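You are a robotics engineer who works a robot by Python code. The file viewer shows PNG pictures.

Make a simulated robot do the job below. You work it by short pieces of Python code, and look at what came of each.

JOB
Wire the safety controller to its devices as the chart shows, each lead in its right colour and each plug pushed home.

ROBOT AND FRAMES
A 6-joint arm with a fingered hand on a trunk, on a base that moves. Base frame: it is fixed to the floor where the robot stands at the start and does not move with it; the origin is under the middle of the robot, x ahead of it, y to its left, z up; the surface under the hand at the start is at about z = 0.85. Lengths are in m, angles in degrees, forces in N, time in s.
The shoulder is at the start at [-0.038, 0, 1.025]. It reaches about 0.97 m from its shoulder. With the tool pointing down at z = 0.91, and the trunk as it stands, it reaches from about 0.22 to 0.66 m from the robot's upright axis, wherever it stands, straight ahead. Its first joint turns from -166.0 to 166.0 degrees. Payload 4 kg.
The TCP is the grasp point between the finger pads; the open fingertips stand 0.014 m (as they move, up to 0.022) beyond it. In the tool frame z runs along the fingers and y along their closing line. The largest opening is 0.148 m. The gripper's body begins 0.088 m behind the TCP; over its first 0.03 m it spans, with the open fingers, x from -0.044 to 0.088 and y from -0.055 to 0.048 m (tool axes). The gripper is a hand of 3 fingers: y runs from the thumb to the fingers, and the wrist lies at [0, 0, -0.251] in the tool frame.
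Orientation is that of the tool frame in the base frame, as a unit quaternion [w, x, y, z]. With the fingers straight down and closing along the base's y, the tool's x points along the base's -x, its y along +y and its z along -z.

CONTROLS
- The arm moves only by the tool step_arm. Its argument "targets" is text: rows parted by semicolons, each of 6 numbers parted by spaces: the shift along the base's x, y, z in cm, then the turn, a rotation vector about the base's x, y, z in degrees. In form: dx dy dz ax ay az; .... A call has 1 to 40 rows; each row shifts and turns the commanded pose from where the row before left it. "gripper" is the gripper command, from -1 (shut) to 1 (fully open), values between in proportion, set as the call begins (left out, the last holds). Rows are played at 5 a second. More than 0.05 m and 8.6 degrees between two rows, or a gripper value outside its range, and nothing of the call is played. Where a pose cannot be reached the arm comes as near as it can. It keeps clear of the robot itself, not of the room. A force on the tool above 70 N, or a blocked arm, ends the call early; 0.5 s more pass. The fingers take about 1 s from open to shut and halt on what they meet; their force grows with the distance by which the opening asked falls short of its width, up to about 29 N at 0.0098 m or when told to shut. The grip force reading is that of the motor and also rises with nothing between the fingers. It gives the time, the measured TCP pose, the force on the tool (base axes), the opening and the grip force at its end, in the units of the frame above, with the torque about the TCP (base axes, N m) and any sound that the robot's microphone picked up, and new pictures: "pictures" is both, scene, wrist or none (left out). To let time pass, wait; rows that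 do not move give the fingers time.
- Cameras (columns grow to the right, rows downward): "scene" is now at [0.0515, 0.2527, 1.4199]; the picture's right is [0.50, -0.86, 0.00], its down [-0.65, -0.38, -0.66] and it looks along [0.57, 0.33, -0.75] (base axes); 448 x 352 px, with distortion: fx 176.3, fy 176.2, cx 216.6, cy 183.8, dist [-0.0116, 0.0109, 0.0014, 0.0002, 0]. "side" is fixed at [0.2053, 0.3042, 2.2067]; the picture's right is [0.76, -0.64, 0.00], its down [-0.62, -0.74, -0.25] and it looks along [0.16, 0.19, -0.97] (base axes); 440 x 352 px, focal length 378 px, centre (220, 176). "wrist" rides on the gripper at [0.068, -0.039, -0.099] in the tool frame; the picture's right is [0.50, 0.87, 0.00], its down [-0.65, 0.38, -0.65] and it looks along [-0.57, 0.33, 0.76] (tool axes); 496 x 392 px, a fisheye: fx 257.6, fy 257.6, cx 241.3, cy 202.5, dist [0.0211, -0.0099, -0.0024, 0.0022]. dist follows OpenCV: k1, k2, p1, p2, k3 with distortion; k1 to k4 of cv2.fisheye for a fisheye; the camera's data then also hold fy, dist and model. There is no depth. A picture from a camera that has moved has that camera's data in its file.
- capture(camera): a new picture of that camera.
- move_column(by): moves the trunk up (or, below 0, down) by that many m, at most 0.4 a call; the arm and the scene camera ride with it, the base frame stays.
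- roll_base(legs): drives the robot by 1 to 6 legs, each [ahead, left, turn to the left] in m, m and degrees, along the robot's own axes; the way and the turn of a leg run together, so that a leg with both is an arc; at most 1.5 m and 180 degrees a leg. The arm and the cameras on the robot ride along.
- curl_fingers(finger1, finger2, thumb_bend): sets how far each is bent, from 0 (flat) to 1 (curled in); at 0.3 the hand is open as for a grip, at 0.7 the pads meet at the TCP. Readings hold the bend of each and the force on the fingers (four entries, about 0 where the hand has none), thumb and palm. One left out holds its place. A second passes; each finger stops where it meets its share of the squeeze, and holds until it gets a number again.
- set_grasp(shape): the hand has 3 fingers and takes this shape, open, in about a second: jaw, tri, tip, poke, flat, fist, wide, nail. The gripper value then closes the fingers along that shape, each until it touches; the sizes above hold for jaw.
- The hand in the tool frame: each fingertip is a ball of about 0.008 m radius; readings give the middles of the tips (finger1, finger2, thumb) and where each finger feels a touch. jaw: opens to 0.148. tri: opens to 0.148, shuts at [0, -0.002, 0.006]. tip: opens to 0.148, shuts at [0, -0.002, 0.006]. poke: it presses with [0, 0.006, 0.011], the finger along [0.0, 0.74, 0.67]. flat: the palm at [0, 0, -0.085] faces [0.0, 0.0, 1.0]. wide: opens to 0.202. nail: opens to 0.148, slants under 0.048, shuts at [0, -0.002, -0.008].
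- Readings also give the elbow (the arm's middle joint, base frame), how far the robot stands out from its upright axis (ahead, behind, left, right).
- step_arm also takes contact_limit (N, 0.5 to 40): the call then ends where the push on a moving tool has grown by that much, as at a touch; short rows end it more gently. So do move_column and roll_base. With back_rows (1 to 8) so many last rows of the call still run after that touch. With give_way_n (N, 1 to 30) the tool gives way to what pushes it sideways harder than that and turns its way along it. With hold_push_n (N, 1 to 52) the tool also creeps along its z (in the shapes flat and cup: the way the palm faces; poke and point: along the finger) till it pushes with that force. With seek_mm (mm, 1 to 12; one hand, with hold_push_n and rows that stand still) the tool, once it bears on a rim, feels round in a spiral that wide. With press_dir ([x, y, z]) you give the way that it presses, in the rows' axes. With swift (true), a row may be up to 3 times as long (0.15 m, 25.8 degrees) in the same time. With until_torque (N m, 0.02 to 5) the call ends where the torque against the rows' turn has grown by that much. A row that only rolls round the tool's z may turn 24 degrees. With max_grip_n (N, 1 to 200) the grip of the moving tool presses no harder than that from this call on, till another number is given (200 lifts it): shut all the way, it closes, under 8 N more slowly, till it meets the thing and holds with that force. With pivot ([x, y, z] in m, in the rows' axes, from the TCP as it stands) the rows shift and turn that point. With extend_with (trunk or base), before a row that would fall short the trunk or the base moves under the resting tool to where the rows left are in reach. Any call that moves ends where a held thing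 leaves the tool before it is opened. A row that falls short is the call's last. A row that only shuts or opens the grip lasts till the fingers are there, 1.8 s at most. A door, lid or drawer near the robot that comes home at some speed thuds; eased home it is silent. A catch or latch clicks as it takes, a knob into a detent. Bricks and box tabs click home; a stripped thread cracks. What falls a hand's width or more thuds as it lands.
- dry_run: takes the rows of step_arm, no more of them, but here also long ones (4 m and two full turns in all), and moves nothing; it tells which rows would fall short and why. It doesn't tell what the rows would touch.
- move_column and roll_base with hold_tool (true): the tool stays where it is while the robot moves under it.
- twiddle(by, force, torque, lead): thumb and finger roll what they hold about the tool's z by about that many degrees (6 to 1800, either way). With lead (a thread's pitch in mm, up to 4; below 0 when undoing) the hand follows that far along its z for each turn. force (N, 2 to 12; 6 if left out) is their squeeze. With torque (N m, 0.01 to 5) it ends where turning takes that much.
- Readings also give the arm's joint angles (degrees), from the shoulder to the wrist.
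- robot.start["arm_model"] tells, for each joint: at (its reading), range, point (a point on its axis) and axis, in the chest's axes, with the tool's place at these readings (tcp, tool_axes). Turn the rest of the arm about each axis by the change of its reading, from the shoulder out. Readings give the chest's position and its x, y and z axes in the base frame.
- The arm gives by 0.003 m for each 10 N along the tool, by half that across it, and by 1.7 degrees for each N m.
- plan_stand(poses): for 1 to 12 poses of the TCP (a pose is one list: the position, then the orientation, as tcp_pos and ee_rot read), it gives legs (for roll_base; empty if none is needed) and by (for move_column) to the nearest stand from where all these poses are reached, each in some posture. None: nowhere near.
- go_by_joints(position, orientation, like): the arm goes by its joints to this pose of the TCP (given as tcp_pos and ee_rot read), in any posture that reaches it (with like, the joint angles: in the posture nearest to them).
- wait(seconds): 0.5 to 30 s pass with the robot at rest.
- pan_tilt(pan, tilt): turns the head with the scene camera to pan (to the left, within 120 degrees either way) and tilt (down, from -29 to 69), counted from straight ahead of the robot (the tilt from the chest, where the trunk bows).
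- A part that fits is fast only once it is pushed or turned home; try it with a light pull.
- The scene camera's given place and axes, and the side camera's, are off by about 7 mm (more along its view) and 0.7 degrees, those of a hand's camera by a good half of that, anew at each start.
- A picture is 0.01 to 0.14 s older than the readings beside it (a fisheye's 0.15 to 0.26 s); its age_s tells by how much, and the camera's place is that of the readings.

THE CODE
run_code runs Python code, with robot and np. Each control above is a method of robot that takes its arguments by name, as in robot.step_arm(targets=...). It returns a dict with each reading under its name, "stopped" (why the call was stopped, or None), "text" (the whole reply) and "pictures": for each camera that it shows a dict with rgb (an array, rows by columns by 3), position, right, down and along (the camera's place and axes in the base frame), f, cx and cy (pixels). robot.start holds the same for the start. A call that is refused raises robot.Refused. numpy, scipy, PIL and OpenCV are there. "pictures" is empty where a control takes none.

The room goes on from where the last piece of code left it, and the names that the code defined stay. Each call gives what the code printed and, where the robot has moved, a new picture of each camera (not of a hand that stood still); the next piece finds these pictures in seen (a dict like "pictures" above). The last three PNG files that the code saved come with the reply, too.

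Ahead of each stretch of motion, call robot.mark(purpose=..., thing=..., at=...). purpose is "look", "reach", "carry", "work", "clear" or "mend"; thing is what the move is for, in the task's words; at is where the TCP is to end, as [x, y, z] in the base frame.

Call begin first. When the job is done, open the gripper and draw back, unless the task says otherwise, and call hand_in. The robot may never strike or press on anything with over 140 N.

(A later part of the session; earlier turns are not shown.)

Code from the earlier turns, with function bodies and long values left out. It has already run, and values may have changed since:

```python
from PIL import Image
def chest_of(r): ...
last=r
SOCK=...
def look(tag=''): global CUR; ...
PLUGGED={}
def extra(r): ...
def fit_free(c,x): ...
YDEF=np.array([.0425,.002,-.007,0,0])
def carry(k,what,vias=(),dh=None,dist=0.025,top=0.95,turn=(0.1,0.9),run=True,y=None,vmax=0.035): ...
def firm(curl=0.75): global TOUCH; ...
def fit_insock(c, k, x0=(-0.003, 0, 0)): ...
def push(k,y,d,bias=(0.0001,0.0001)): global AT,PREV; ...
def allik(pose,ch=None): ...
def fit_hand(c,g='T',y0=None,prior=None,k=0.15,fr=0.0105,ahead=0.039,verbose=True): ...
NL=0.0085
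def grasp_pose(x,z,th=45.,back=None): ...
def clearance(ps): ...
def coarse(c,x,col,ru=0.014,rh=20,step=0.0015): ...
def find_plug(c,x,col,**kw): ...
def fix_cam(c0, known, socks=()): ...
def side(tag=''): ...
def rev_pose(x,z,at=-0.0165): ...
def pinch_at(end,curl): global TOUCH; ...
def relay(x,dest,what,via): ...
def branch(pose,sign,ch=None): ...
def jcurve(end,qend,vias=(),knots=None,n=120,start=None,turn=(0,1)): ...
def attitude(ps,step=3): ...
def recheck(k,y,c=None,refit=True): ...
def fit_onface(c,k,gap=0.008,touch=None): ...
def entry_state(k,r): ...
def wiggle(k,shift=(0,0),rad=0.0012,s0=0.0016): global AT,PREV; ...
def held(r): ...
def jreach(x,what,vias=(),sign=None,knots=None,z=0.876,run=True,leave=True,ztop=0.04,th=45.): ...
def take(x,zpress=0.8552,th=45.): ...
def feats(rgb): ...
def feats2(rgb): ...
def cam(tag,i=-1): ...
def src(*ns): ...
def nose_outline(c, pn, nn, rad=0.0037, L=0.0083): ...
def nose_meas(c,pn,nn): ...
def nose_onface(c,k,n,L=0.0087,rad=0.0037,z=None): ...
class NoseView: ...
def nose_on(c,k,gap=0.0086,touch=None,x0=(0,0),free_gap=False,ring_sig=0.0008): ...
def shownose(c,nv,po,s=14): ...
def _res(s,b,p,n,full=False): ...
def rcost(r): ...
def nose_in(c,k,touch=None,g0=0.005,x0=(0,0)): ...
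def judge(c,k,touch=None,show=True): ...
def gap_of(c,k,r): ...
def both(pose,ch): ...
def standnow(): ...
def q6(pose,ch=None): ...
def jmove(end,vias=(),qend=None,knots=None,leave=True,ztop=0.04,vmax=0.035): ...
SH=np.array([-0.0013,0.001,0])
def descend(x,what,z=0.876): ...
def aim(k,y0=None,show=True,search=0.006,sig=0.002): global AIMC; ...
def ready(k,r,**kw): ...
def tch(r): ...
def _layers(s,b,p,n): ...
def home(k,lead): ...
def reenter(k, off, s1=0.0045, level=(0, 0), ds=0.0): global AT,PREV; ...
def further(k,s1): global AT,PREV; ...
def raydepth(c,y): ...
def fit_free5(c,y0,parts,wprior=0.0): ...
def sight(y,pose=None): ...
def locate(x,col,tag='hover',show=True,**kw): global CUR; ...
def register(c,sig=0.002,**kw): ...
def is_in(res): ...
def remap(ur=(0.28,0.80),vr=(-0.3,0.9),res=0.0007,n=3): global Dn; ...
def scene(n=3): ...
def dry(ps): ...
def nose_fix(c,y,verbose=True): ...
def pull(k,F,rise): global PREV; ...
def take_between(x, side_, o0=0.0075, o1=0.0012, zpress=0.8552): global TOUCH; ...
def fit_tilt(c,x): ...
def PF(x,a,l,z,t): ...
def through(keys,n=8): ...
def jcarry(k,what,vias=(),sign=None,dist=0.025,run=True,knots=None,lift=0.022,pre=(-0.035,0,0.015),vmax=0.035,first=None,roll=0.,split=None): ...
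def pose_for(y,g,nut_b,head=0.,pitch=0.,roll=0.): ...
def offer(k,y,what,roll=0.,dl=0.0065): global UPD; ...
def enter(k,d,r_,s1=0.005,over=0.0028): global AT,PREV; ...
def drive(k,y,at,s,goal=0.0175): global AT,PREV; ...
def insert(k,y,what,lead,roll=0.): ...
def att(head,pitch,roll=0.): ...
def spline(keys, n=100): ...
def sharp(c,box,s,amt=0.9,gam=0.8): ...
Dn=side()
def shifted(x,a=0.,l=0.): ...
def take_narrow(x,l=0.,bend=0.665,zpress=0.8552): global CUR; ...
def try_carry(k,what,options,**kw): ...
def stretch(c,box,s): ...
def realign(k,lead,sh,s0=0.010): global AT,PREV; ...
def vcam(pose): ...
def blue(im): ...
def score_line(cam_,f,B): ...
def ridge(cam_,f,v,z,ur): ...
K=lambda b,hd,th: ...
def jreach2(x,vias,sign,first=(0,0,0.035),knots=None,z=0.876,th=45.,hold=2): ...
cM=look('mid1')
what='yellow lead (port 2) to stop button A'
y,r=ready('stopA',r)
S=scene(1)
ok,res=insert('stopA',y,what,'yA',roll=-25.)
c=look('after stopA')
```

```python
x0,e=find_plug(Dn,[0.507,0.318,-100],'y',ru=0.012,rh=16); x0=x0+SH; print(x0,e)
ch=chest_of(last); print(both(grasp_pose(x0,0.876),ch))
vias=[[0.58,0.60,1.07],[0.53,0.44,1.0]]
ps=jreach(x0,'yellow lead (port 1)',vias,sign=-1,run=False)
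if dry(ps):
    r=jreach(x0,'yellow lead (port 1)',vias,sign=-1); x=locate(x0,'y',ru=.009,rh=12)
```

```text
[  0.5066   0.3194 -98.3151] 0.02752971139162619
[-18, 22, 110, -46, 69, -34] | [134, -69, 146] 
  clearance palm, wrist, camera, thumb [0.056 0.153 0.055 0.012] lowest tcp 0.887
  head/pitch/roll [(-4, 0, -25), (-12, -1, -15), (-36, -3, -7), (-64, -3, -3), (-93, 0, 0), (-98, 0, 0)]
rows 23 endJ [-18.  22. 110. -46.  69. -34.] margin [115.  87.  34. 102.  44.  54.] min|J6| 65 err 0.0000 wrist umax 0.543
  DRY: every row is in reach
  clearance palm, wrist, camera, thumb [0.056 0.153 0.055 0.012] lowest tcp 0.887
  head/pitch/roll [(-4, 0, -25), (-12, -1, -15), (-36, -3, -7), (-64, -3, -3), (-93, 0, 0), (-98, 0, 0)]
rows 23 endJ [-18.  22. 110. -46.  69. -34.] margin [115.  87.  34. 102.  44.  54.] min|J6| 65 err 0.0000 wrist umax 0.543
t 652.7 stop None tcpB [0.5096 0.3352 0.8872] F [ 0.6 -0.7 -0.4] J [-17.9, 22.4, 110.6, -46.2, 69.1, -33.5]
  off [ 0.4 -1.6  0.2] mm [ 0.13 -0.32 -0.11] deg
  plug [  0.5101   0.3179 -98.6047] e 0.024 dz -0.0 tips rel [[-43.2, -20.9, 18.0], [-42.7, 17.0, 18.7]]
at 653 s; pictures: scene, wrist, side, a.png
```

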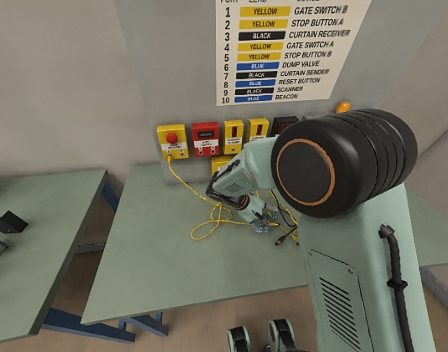

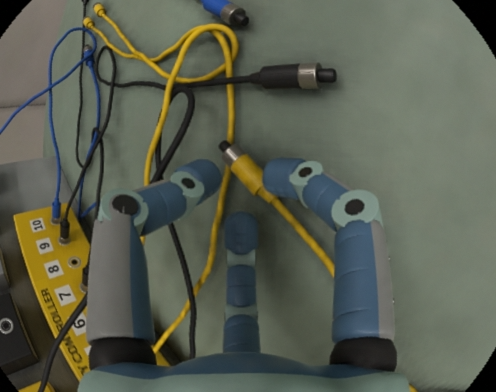

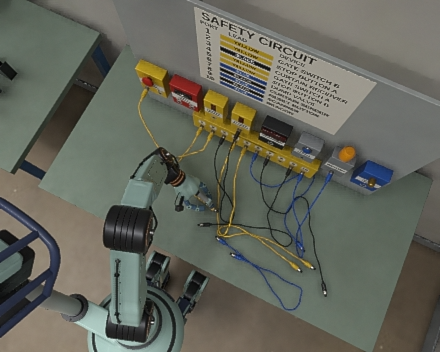

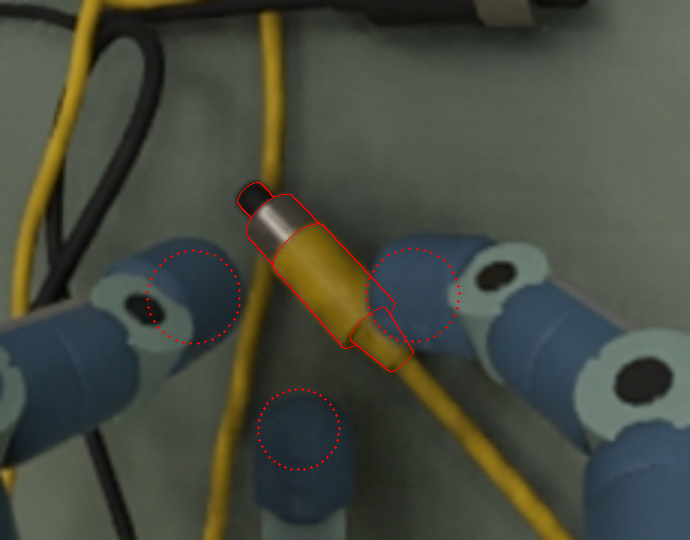

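```python
r=take(x); print(held(r))
what='yellow lead (port 1) to gate switch B'
if held(r):
    r=try_carry('gateB',what,[([[0.53,0.385,0.94],[0.59,0.47,1.02]],None)],sign=-1,first=[0.002,0.012,0.022],vmax=0.03)
    y,r=ready('gateB',r)
```

```text
t 654.4 stop None tcpB [0.5134 0.3347 0.868 ] F [ 1.1 -0.1  8. ] J [-17.7, 25.2, 110.0, -47.1, 68.0, -32.1]
  off [ 0.6 -0.6  1.8] mm [-0.19  0.26  0.1 ] deg
  pressed [3.4, 3.5] stop None
open 0.0121 grip 4.2 bend [0.69, 0.7, 0.63] ff [4.1, 4.0, 0.0, 0.0, 0.0, 0.0] tips [[0.0091, 0.0029, 0.0049], [-0.0102, 0.0041, 0.0044], [-0.0003, -0.0211, 0.0059]] touch [[0.0047, 0.0043, 0.0068], [-0.0045, 0.0039, 0.0069], None] tq [0.02, 0.0, 0.01]
open 0.0083 grip 9.2 bend [0.71, 0.71, 0.63] ff [9.4, 9.1, 0.0, 0.1, 0.1, 0.1] tips [[0.009, 0.0008, 0.0033], [-0.0087, 0.0002, 0.0036], [-0.0003, -0.0211, 0.0059]] touch [[0.0044, 0.0, 0.0056], [-0.004, -0.0006, 0.0053], None] tq [0.0, -0.02, 0.01]
True
  clearance palm, wrist, camera, thumb [0.094 0.154 0.088 0.047] lowest tcp 0.876
  head/pitch/roll [(-98, 0, 0), (-84, -6, 0), (-66, -11, 1), (-47, -13, 5), (-29, -10, 7), (-12, -3, 6), (0, 0, 0), (0, 0, 0)]
rows 23 endJ [ -20.    3.  109.  -51.   21. -120.] margin [139.  82.  30. 113.  46.  52.] min|J6| 21 err 0.0000 wrist umax 0.541
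  DRY: every row is in reach
  clearance palm, wrist, camera, thumb [0.094 0.154 0.088 0.047] lowest tcp 0.876
  head/pitch/roll [(-98, 0, 0), (-84, -6, 0), (-66, -11, 1), (-47, -13, 5), (-29, -10, 7), (-12, -3, 6), (0, 0, 0), (0, 0, 0)]
rows 23 endJ [ -20.    3.  109.  -51.   21. -120.] margin [139.  82.  30. 113.  46.  52.] min|J6| 21 err 0.0000 wrist umax 0.541
t 661.2 stop None tcpB [0.676  0.501  1.0488] F [0. 0. 0.] J [-19.5, 3.0, 109.4, -50.2, 20.5, -120.0]
  off [-2.2 -1.4  0.8] mm [ 0.53  0.14 -0.18] deg
open 0.0085 grip 8.5 bend [0.71, 0.71, 0.63] ff [9.1, 8.6, 0.1, 0.1, 0.2, 0.0] tips [[0.0093, 0.0012, 0.0027], [-0.0087, 0.0002, 0.0036], [-0.0003, -0.0211, 0.0059]] touch [[0.0047, 0.0009, 0.0049], [-0.0034, 0.0004, 0.0046], None] tq [-0.02, 0.01, 0.01]
  panel shift [-2.3  1.8  0.8] {'send': 0.0}
  in hand: nut [41.7 -0.4 -4.6] yaw,pitch [-1.7  0.8] ahead of touch 38.8 axis off touch [ 1.4 -1.4] tip [50.2 -0.7 -4.5] e 0.035
  nose off px [-0.17  0.47 -0.09] -> mm side, along [ 0.26 -0.19] n 23 res 0.12
  y [41.6 -0.2 -4.5] [-1.4  1.1] tip-socket [-27.8  -3.7   4.7] dir [ 1.    -0.027  0.016] nut-tips [39.9  0.1 -1.8]
at 661 s; pictures: scene, wrist, side, a.png
```

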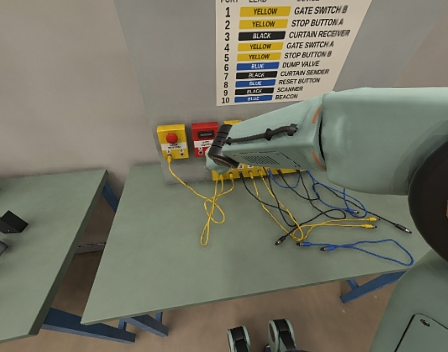

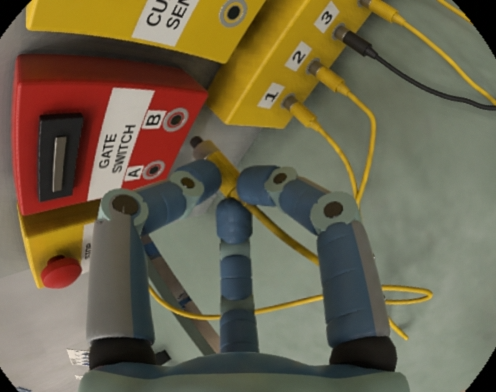

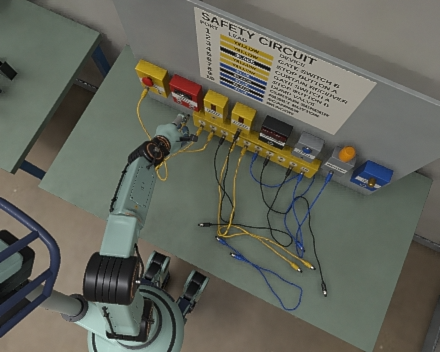

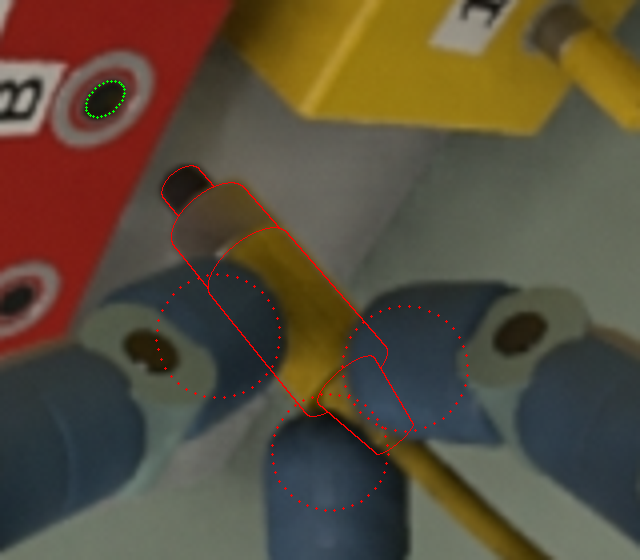

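```python
d,d2,r_=offer('gateB',y,what)
```

```text
rows 9 endJ [ -18.    6.  104.  -41.   21. -132.] margin [145.  87.  38. 115.  94.  40.] min|J6| 20 err 0.0000 wrist umax 0.526
t 663.1 stop None tcpB [0.6988 0.5009 1.049 ] F [-0.4 -0.9  0.3] J [-18.1, 6.1, 104.5, -43.0, 20.8, -129.8]
  off [-1.3 -0.9  0.7] mm [-0.39 -0.41 -0.16] deg
  F [-0.2 -0.1 -0.4]
  panel shift [-2.2  2.1  1.1] {'send': 0.0}
  tip-socket [-4.6 -2.8  5.5] off the sight line: by the earlier fit [0.87 0.14] seen now [ 0.67 -1.18] ring [0.6 0.2] cost 0.309
at 663 s; pictures: scene, wrist, side, c.png
```

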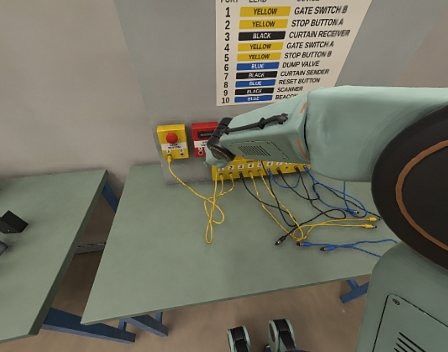

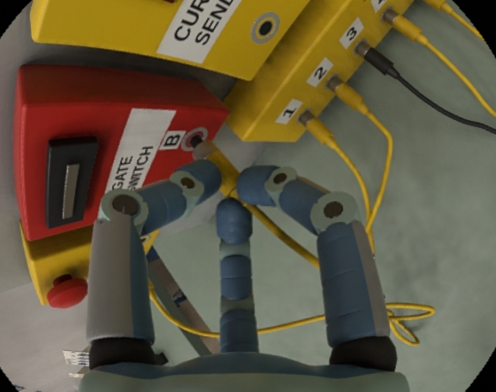

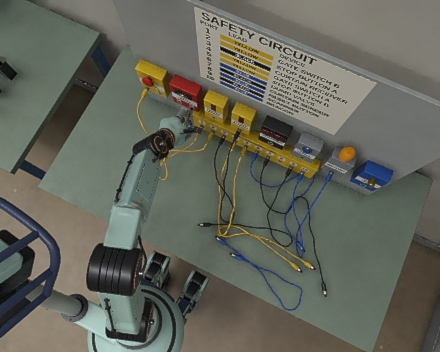

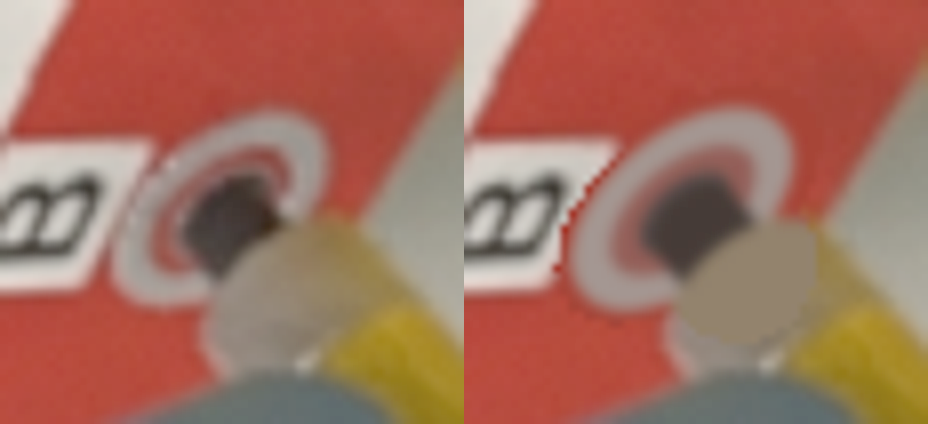

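```python
res=enter('gateB',0.4*(d-[0,0.0006,0.0002])+0.6*d2,r_); print(res)
if is_in(res): home('gateB','yB')
```

```text
t 665.4 stop None tcpB [0.7087 0.5052 1.0456] F [-6.8  0.1 -0.2] J [-18.1, 7.6, 102.9, -42.5, 20.9, -130.3]
  off [-0.2 -0.2 -0.1] mm [ 0.08 -0.   -0.1 ] deg
  force [-6.1  0.4 -0.8] [11.6, 11.3]
  on rim: ring [0.9 0. ] nose off [-1.61  0.96] cost 0.431 | in hole: gap 6.5 cost 0.347
(array([-0.0016,  0.001 ]), np.float64(0.0065406207952792466), 0.43142924140647243, 0.34702326872929756, np.float64(6.062094120179291))
t 666.9 stop None tcpB [0.7169 0.5034 1.0497] F [-13.4  -0.6  -1. ] J [-17.7, 8.8, 100.4, -39.3, 21.9, -133.9]
  off [-4.5 -2.   0.9] mm [-0.03  0.28  0.09] deg
  push 13.4 N snap [13.3, 13.9, 0.1, 0.0, 0.0, 0.0]
t 668.0 stop None tcpB [0.7133 0.5047 1.0439] F [4.1 0.3 1. ] J [-17.9, 8.1, 102.2, -41.5, 21.0, -131.3]
  off [ 3.6 -0.8 -0.8] mm [0.09 0.36 0.04] deg
  pull 4.3 N None
  HOME
at 668 s; pictures: scene, wrist, side, a.png
```

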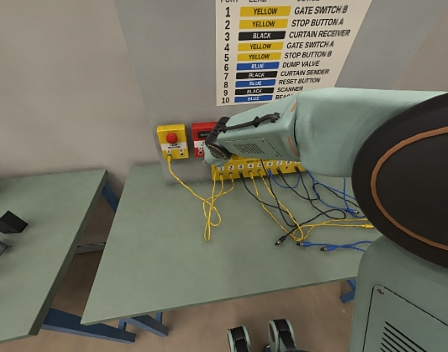

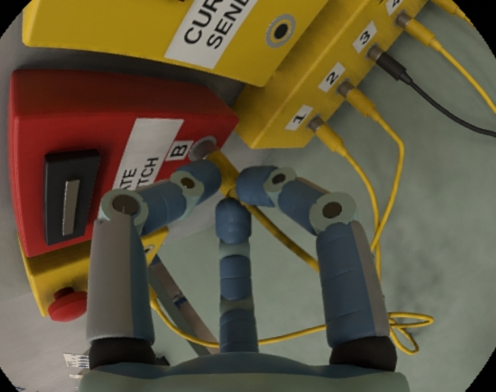

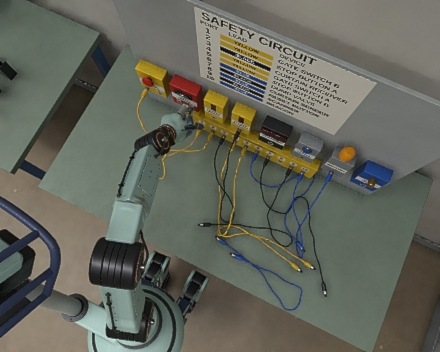

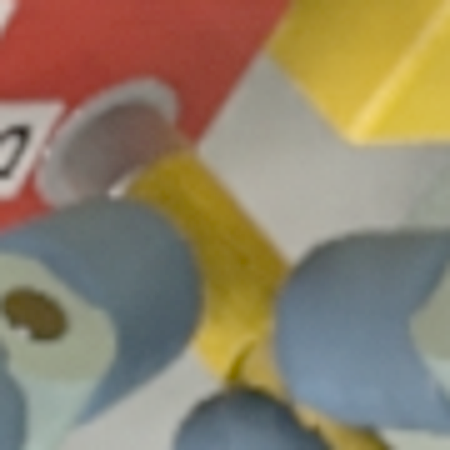

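```python
c=cam('hover'); Image.fromarray(sharp(c,(60,0,350,200),5)).save('b.png')
Image.fromarray(sharp(cM,(190,100,330,195),10)).save('c.png')
remap(ur=(0.28,0.78),vr=(-0.25,0.55),res=0.0006,n=4)
```

```text
at 668 s; pictures: b.png, c.png, a.png
```

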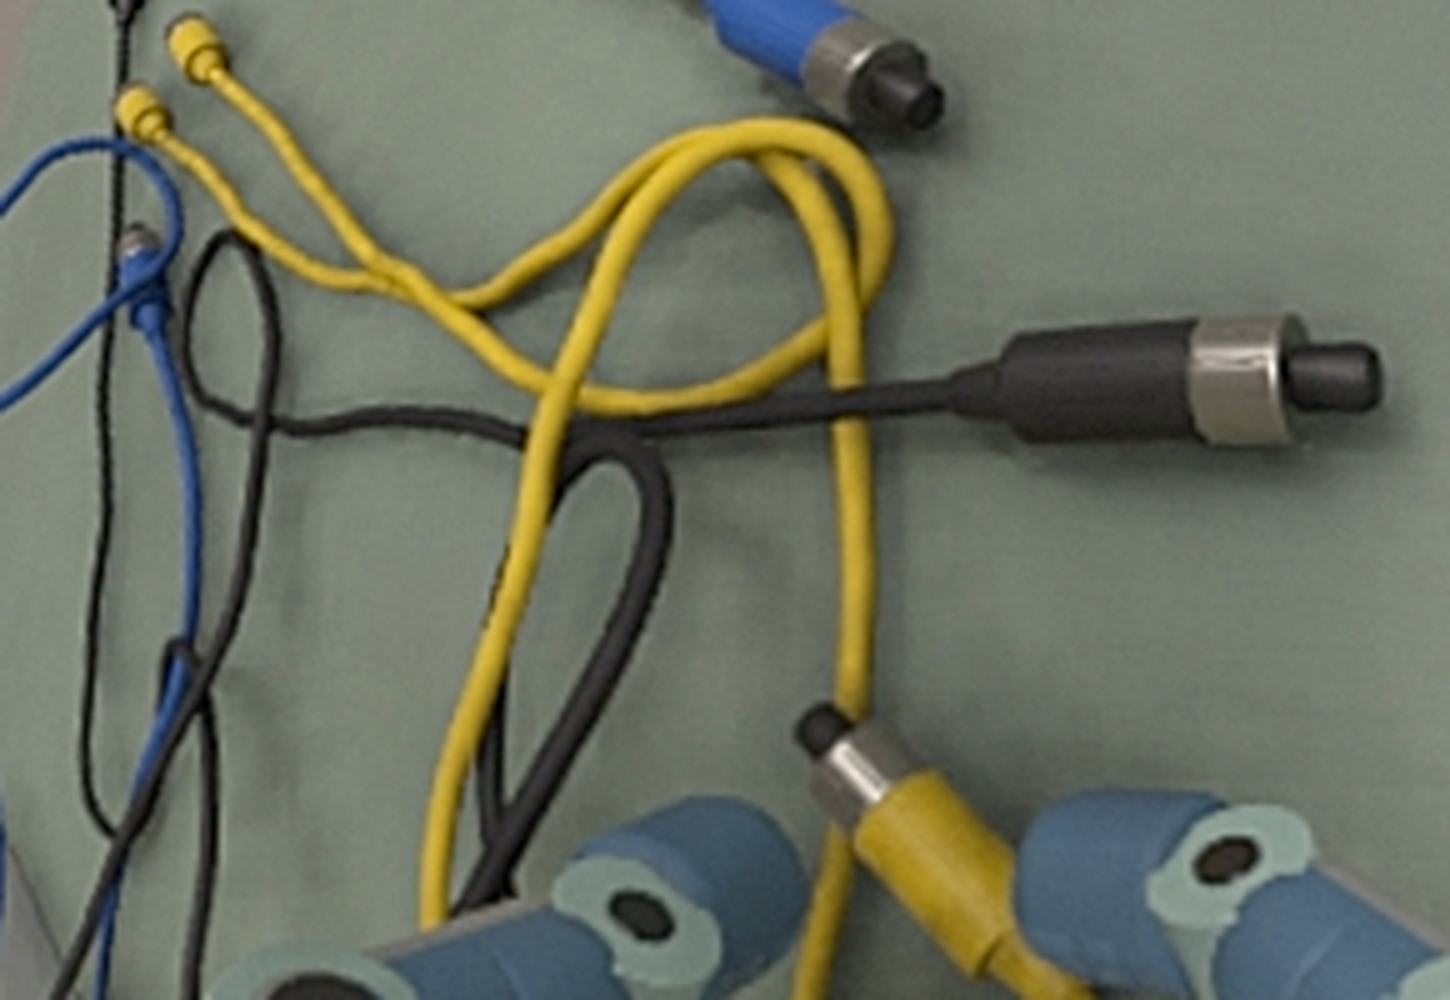

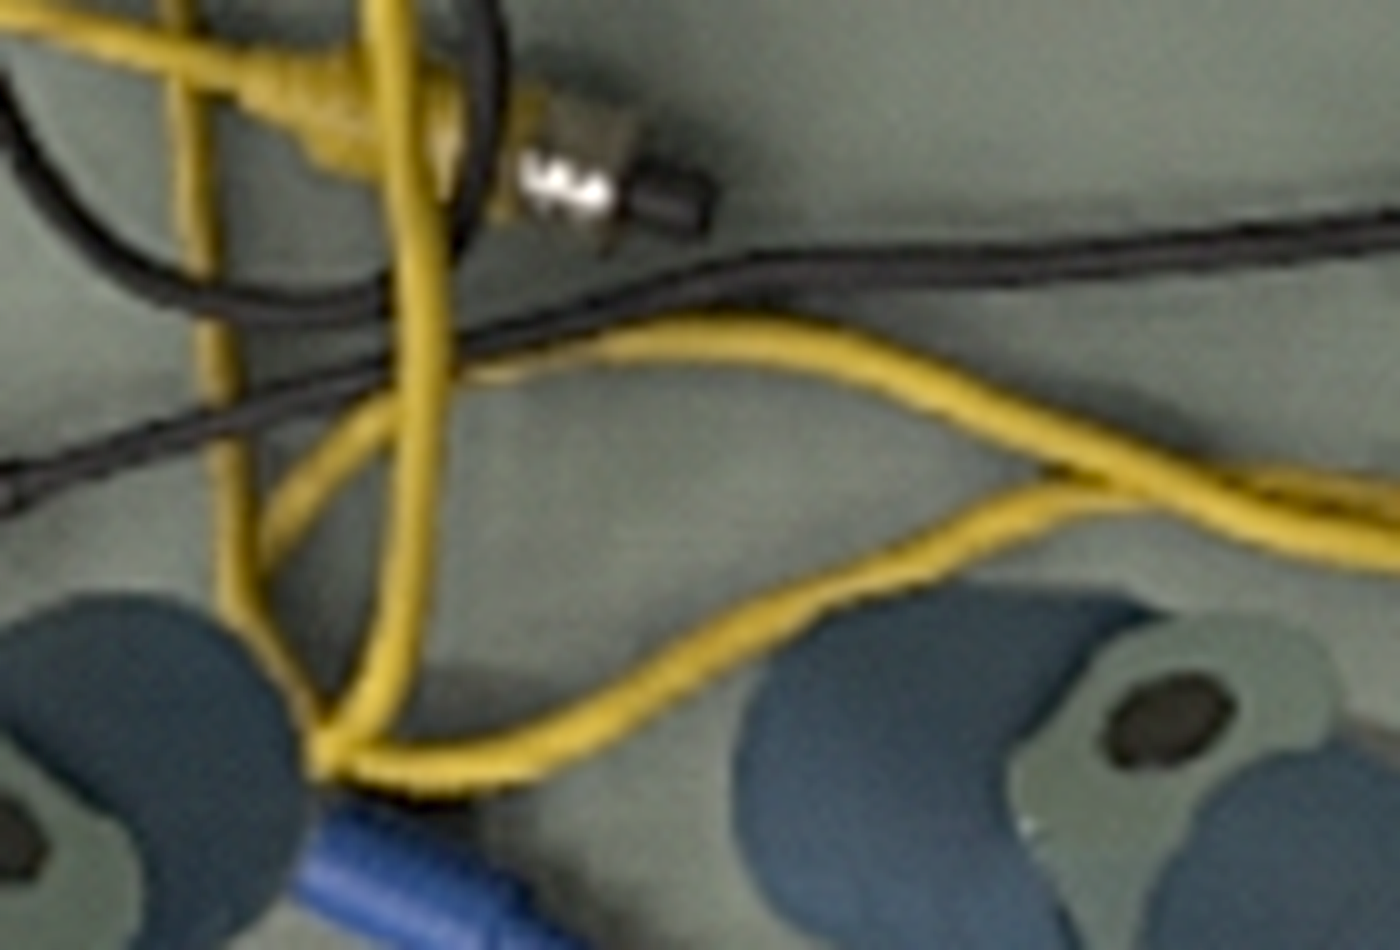

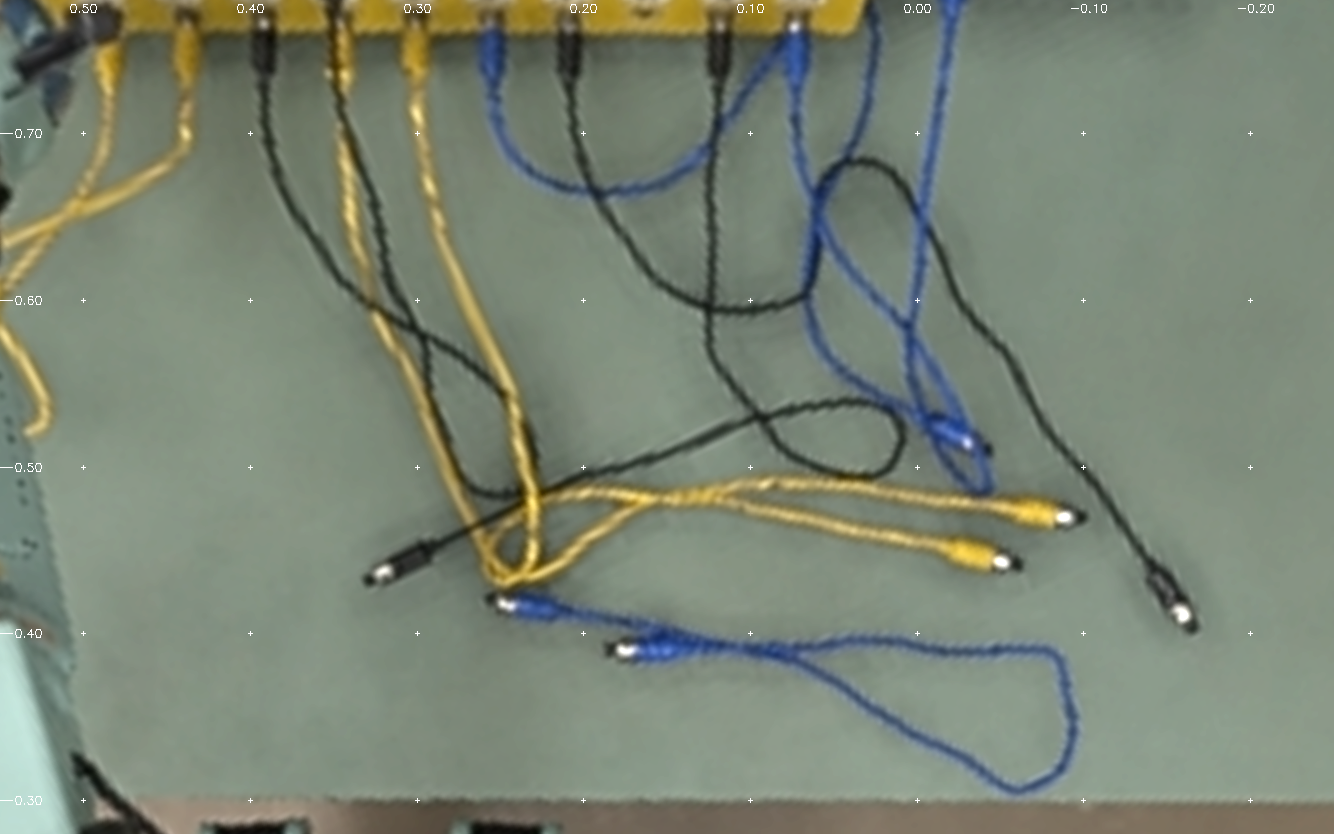

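```python
x0,e=find_plug(Dn,[0.415,0.228,82],'b',ru=0.008,rh=16); x0=x0+SH; print(x0,e)
xb,e=find_plug(Dn,[0.39,0.157,90],'b',ru=0.008,rh=16); xb=xb+SH; print(xb,e)
xk,e=find_plug(Dn,[0.442,0.305,112],'k',ru=0.008,rh=16); xk=xk+SH; print(xk,e)
ch=chest_of(last)
for x_ in(x0,xb,xk): print(both(grasp_pose(x_,0.876),ch))
for k in('p8','reset','scan'): print(k,both(pose_for(YDEF,'T',SOCK[k]+[-0.025-NL,0,0.001]),ch))
vias=[[0.56,0.42,1.08],[0.46,0.27,1.0]]
for sg in(-1,1):
    ps=jreach(x0,'',vias,sign=sg,run=False); dry(ps)
```

```text
[ 0.4154  0.2309 78.8722] 0.02877300851197209
[ 0.391   0.1561 94.8389] 0.03989389498460664
[  0.4425   0.3066 116.988 ] 0.017911981047547498
[50, 23, 116, 43, 74, 22] | [-137, -74, -158] 
[53, 32, 100, 29, 85, 16] | [-151, -85, -164] 
[29, 27, 103, 28, 82, 18] | [-152, -82, -162] 
p8 [28, 19, 111, 96, 23, 67] | [-84, -23, -113] 
reset [35, 12, 98, 59, 34, 104] | [-121, -34, -76] 
scan [22, 4, 108, 55, 23, 114] | [-125, -23, -66] 
  clearance palm, wrist, camera, thumb [0.059 0.158 0.051 0.013] lowest tcp 0.887
  head/pitch/roll [(1, 0, 0), (16, 5, -8), (34, 6, -24), (45, -4, -27), (62, -6, -9), (78, 0, 0), (78, 0, 0)]
rows 25 endJ [  50.   23.  116. -137.  -74. -158.] margin [111.  61.   4.  26.  39.  14.] min|J6| 2 err 0.0000 wrist umax 0.537
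  DRY: every row is in reach
  clearance palm, wrist, camera, thumb [0.059 0.158 0.051 0.013] lowest tcp 0.887
  head/pitch/roll [(1, 0, 0), (-11, -5, 12), (-33, -18, 24), (-56, -32, 27), (-83, -45, 21), (-121, -55, 10), (-166, -54, -1), (156, -45, -11), (127, -32, -16), (103, -18, -14), (82, -3, -3), (78, 0, 0)]
rows 47 endJ [ 50.  23. 116.  43.  74.  22.] margin [114.  71.  30. 121.  39.  40.] min|J6| 21 err 0.0000 wrist umax 0.537
  DRY: every row is in reach
at 668 s; pictures: scene, wrist, side
```

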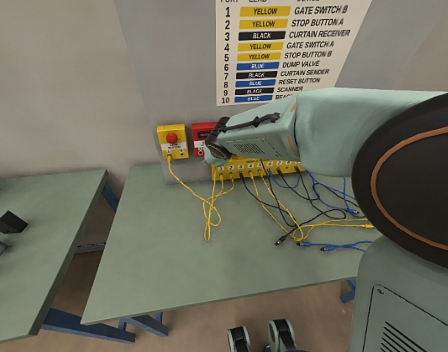

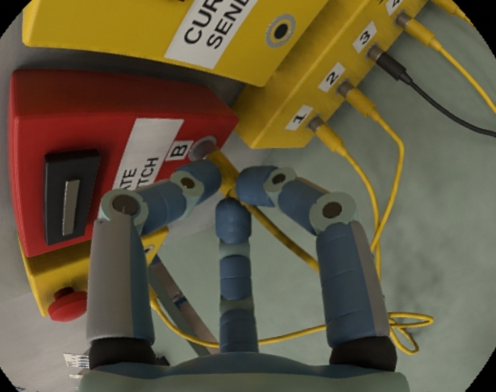

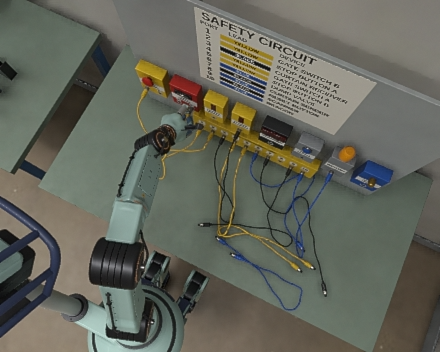

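```python
vias=[[0.60,0.42,1.08],[0.51,0.27,1.0]]
ps=jreach(x0,'',vias,sign=-1,run=False)
if dry(ps):
    r=jreach(x0,'blue lead (port 8)',vias,sign=-1); x=locate(x0,'b',ru=.009,rh=12)
```

```text
clearance palm, wrist, camera, thumb [0.059 0.158 0.051 0.013] lowest tcp 0.887
  head/pitch/roll [(1, 0, 0), (16, 5, -8), (31, 5, -24), (45, -5, -24), (62, -6, -9), (78, 0, 0), (78, 0, 0)]
rows 25 endJ [  50.   23.  116. -137.  -74. -158.] margin [111.  67.  10.  26.  39.  14.] min|J6| 2 err 0.0000 wrist umax 0.537
  DRY: every row is in reach
  clearance palm, wrist, camera, thumb [0.059 0.158 0.051 0.013] lowest tcp 0.887
  head/pitch/roll [(1, 0, 0), (16, 5, -8), (31, 5, -24), (45, -5, -24), (62, -6, -9), (78, 0, 0), (78, 0, 0)]
rows 25 endJ [  50.   23.  116. -137.  -74. -158.] margin [111.  67.  10.  26.  39.  14.] min|J6| 2 err 0.0000 wrist umax 0.537
t 673.5 stop None tcpB [0.4119 0.2113 0.8875] F [0.3 0.3 0.1] J [49.7, 22.9, 115.9, -137.8, -74.5, -157.8]
  off [-0.2 -2.4  0.5] mm [-0.11  0.08  0.22] deg
  plug [ 0.4131  0.2303 81.9775] e 0.027 dz 0.6 tips rel [[-44.8, -17.3, 18.0], [-42.4, 19.9, 17.8]]
at 674 s; pictures: scene, wrist, side, a.png
```

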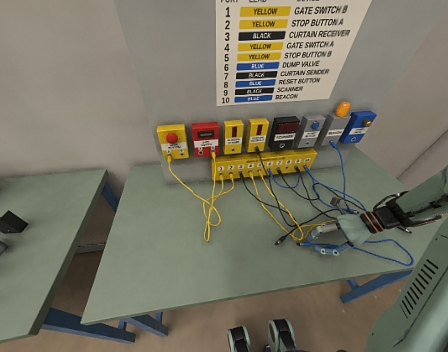

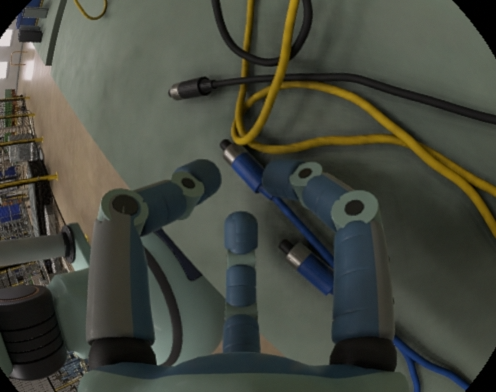

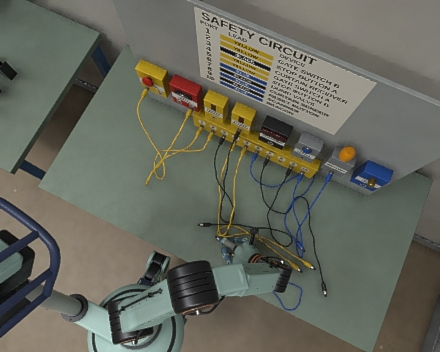

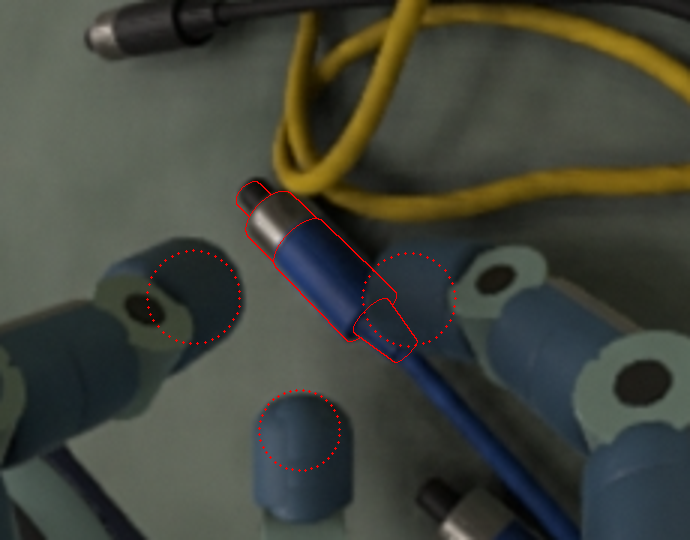

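```python
r=take(shifted(x,0,0.002)); print(held(r))
what='blue lead to port 8'
if held(r):
    r=try_carry('p8',what,[([[0.44,0.20,0.94],[0.55,0.175,0.975]],None),([[0.46,0.19,0.94],[0.57,0.17,0.97]],None)],sign=-1,first=[-0.003,-0.004,0.022],vmax=0.03)
    y,r=ready('p8',r)
```

```text
t 675.2 stop None tcpB [0.4097 0.2109 0.8682] F [-0.7  0.1  6.3] J [48.8, 25.7, 115.1, -138.8, -73.3, -160.1]
  off [ 1.  -2.4  2. ] mm [-0.21  0.05 -0.03] deg
  pressed [3.2, 3.7] stop None
open 0.0112 grip 4.6 bend [0.7, 0.7, 0.63] ff [4.3, 4.5, 0.0, 0.0, 0.0, 0.0] tips [[0.0097, 0.0036, 0.003], [-0.0094, 0.0029, 0.005], [-0.0003, -0.0211, 0.0059]] touch [[0.0037, 0.0036, 0.0057], [-0.0041, 0.0042, 0.006], None] tq [0.02, -0.02, -0.03]
open 0.0079 grip 9.9 bend [0.71, 0.71, 0.63] ff [8.7, 8.8, 0.0, 0.1, 0.2, 0.1] tips [[0.0085, 0.0, 0.0027], [-0.0093, 0.0001, 0.0029], [-0.0003, -0.0211, 0.0059]] touch [[0.0039, -0.0009, 0.0052], [-0.0032, 0.0001, 0.005], None] tq [-0.01, -0.01, -0.03]
True
  clearance palm, wrist, camera, thumb [0.096 0.197 0.09  0.049] lowest tcp 0.878
  head/pitch/roll [(81, 0, 0), (67, -6, -5), (48, -7, -11), (30, -3, -12), (13, 0, -6), (0, 0, 0), (0, 0, 0)]
rows 20 endJ [  28.   18.  112.  -84.  -23. -113.] margin [113.  89.  23.  25.  41.  13.] min|J6| 23 err 0.0000 wrist umax 0.498
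  DRY: every row is in reach
  clearance palm, wrist, camera, thumb [0.096 0.197 0.09  0.049] lowest tcp 0.878
  head/pitch/roll [(81, 0, 0), (67, -6, -5), (48, -7, -11), (30, -3, -12), (13, 0, -6), (0, 0, 0), (0, 0, 0)]
rows 20 endJ [  28.   18.  112.  -84.  -23. -113.] margin [113.  89.  23.  25.  41.  13.] min|J6| 23 err 0.0000 wrist umax 0.498
t 681.1 stop None tcpB [0.6757 0.163  0.9219] F [ 0.6 -0.3 -0.1] J [27.8, 18.6, 111.6, -83.1, -23.3, -114.1]
  off [ 0.1 -0.9  0.2] mm [ 0.2  -0.45  0.1 ] deg
open 0.0079 grip 8.5 bend [0.71, 0.71, 0.63] ff [8.3, 8.3, 0.1, 0.1, 0.1, 0.0] tips [[0.0085, 0.0, 0.0027], [-0.0073, -0.0005, 0.0022], [-0.0003, -0.0211, 0.0059]] touch [[0.004, -0.0004, 0.0059], [-0.0024, 0.0003, 0.005], None] tq [0.01, 0.01, -0.02]
  panel shift [-2.2  2.3  0.3] {'p8': 0.0}
  in hand: nut [43.   2.1 -5. ] yaw,pitch [ 3.4 -1.2] ahead of touch 39.1 axis off touch [ 0.6 -0.4] tip [51.5  2.6 -5.2] e 0.026
  nose off px [ 0.22 -1.47 -0.12] -> mm side, along [-0.72  0.73] n 21 res 0.09
  y [43.8  1.7 -5.3] [ 2.5 -1.8] tip-socket [-24.5   0.5   2. ] dir [ 0.999  0.045 -0.024] nut-tips [41.9  2.3 -3.8]
at 681 s; pictures: scene, wrist, side, a.png
```

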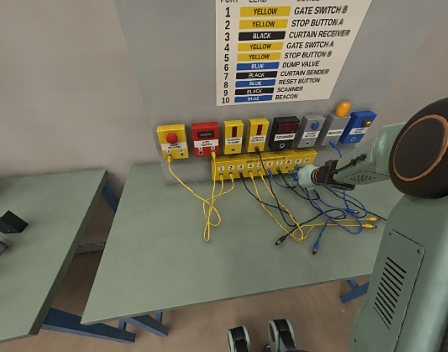

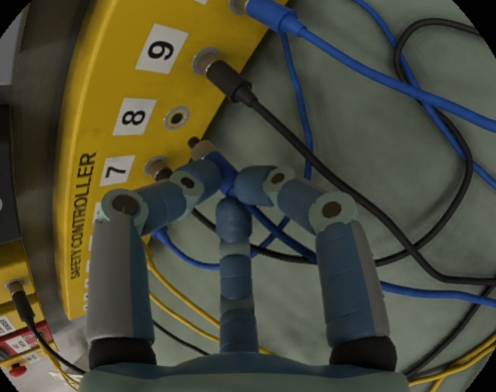

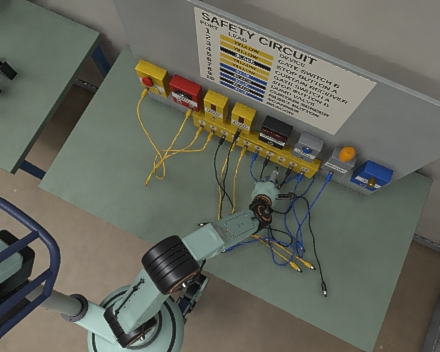

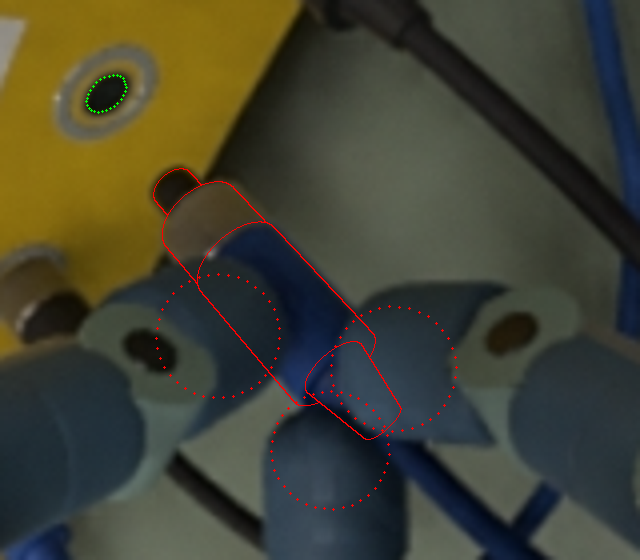

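```python
ok,res=insert('p8',y,what,'bA'); print(ok,res)
```

```text
rows 8 endJ [  26.   20.  110.  -77.  -21. -116.] margin [137.  98.  35.  82.  92.  55.] min|J6| 21 err 0.0000 wrist umax 0.512
t 682.8 stop None tcpB [0.6965 0.1644 0.9222] F [-0.7 -0.5 -0.2] J [25.9, 20.1, 109.3, -78.2, -20.7, -115.7]
  off [ 1.4  0.7 -0.4] mm [-0.16  0.01  0.11] deg
  F [-0.1 -0.1 -0.4]
  panel shift [-2.   0.7  1.3] {'p8': 0.0}
  tip-socket [-3.  -0.6  3.2] off the sight line: by the earlier fit [1.46 0.14] seen now [1.13 0.22] ring [ 0.5 -0.7] cost 0.173
t 685.4 stop None tcpB [0.7019 0.1658 0.9212] F [-3.7 -0.3 -1.5] J [25.3, 20.7, 108.2, -78.7, -20.1, -114.7]
  off [-2.5  1.   0.7] mm [-0.08 -0.02 -0.1 ] deg
  force [-3.8 -0.1 -0.9] [10.8, 10.6]
  on rim: ring [2.1 0.3] nose off [-1.32  0.79] cost 0.316 | in hole: gap 6.5 cost 0.243
t 687.5 stop None tcpB [0.7118 0.1648 0.9242] F [-11.5  -0.6   0. ] J [24.8, 21.6, 105.9, -82.9, -19.3, -110.1]
  off [-5.2 -0.1  0.6] mm [-0.13  0.26 -0.05] deg
  push 11.5 N snap [12.7, 11.6, 0.1, 0.0, 0.1, 0.0]
t 688.8 stop None tcpB [0.7086 0.1651 0.9198] F [ 5.  -0.5  1.1] J [25.2, 21.4, 107.4, -78.6, -20.0, -114.7]
  off [2.1 0.3 0.3] mm [ 0.02 -0.07  0.05] deg
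  pull 4.5 N None
  HOME
True (array([-0.0013,  0.0008]), np.float64(0.006549030914112923), 0.31647329113994804, 0.24333524415725158, np.float64(3.84793798573241))
at 689 s; pictures: scene, wrist, side, c.png, a.png
```

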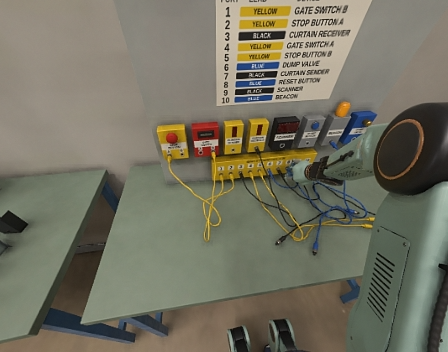

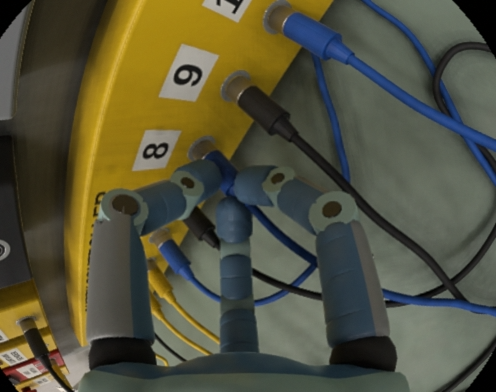

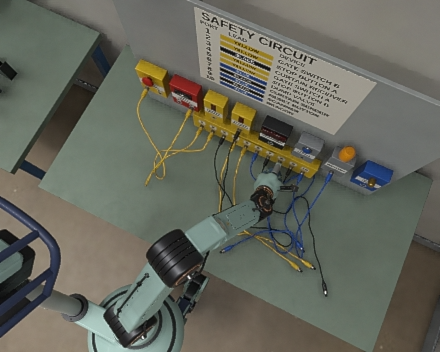

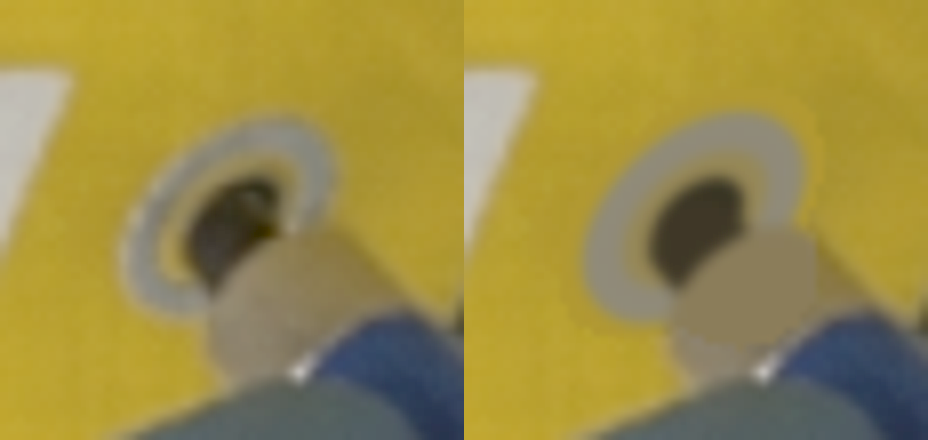

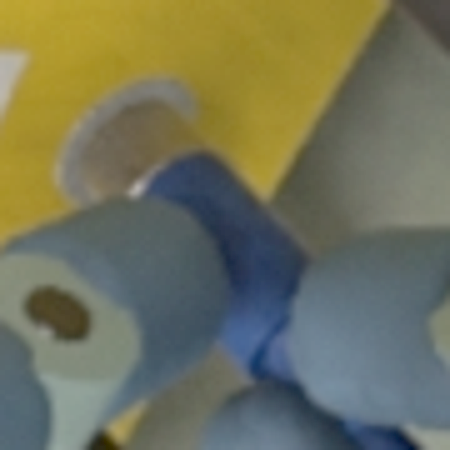

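```python
remap(ur=(0.28,0.78),vr=(-0.25,0.45),res=0.0006,n=4)
S=scene(3); Image.fromarray(sharp(S,(240,160,400,280),8)).save('b.png')
```

```text
at 689 s; pictures: a.png, b.png
```

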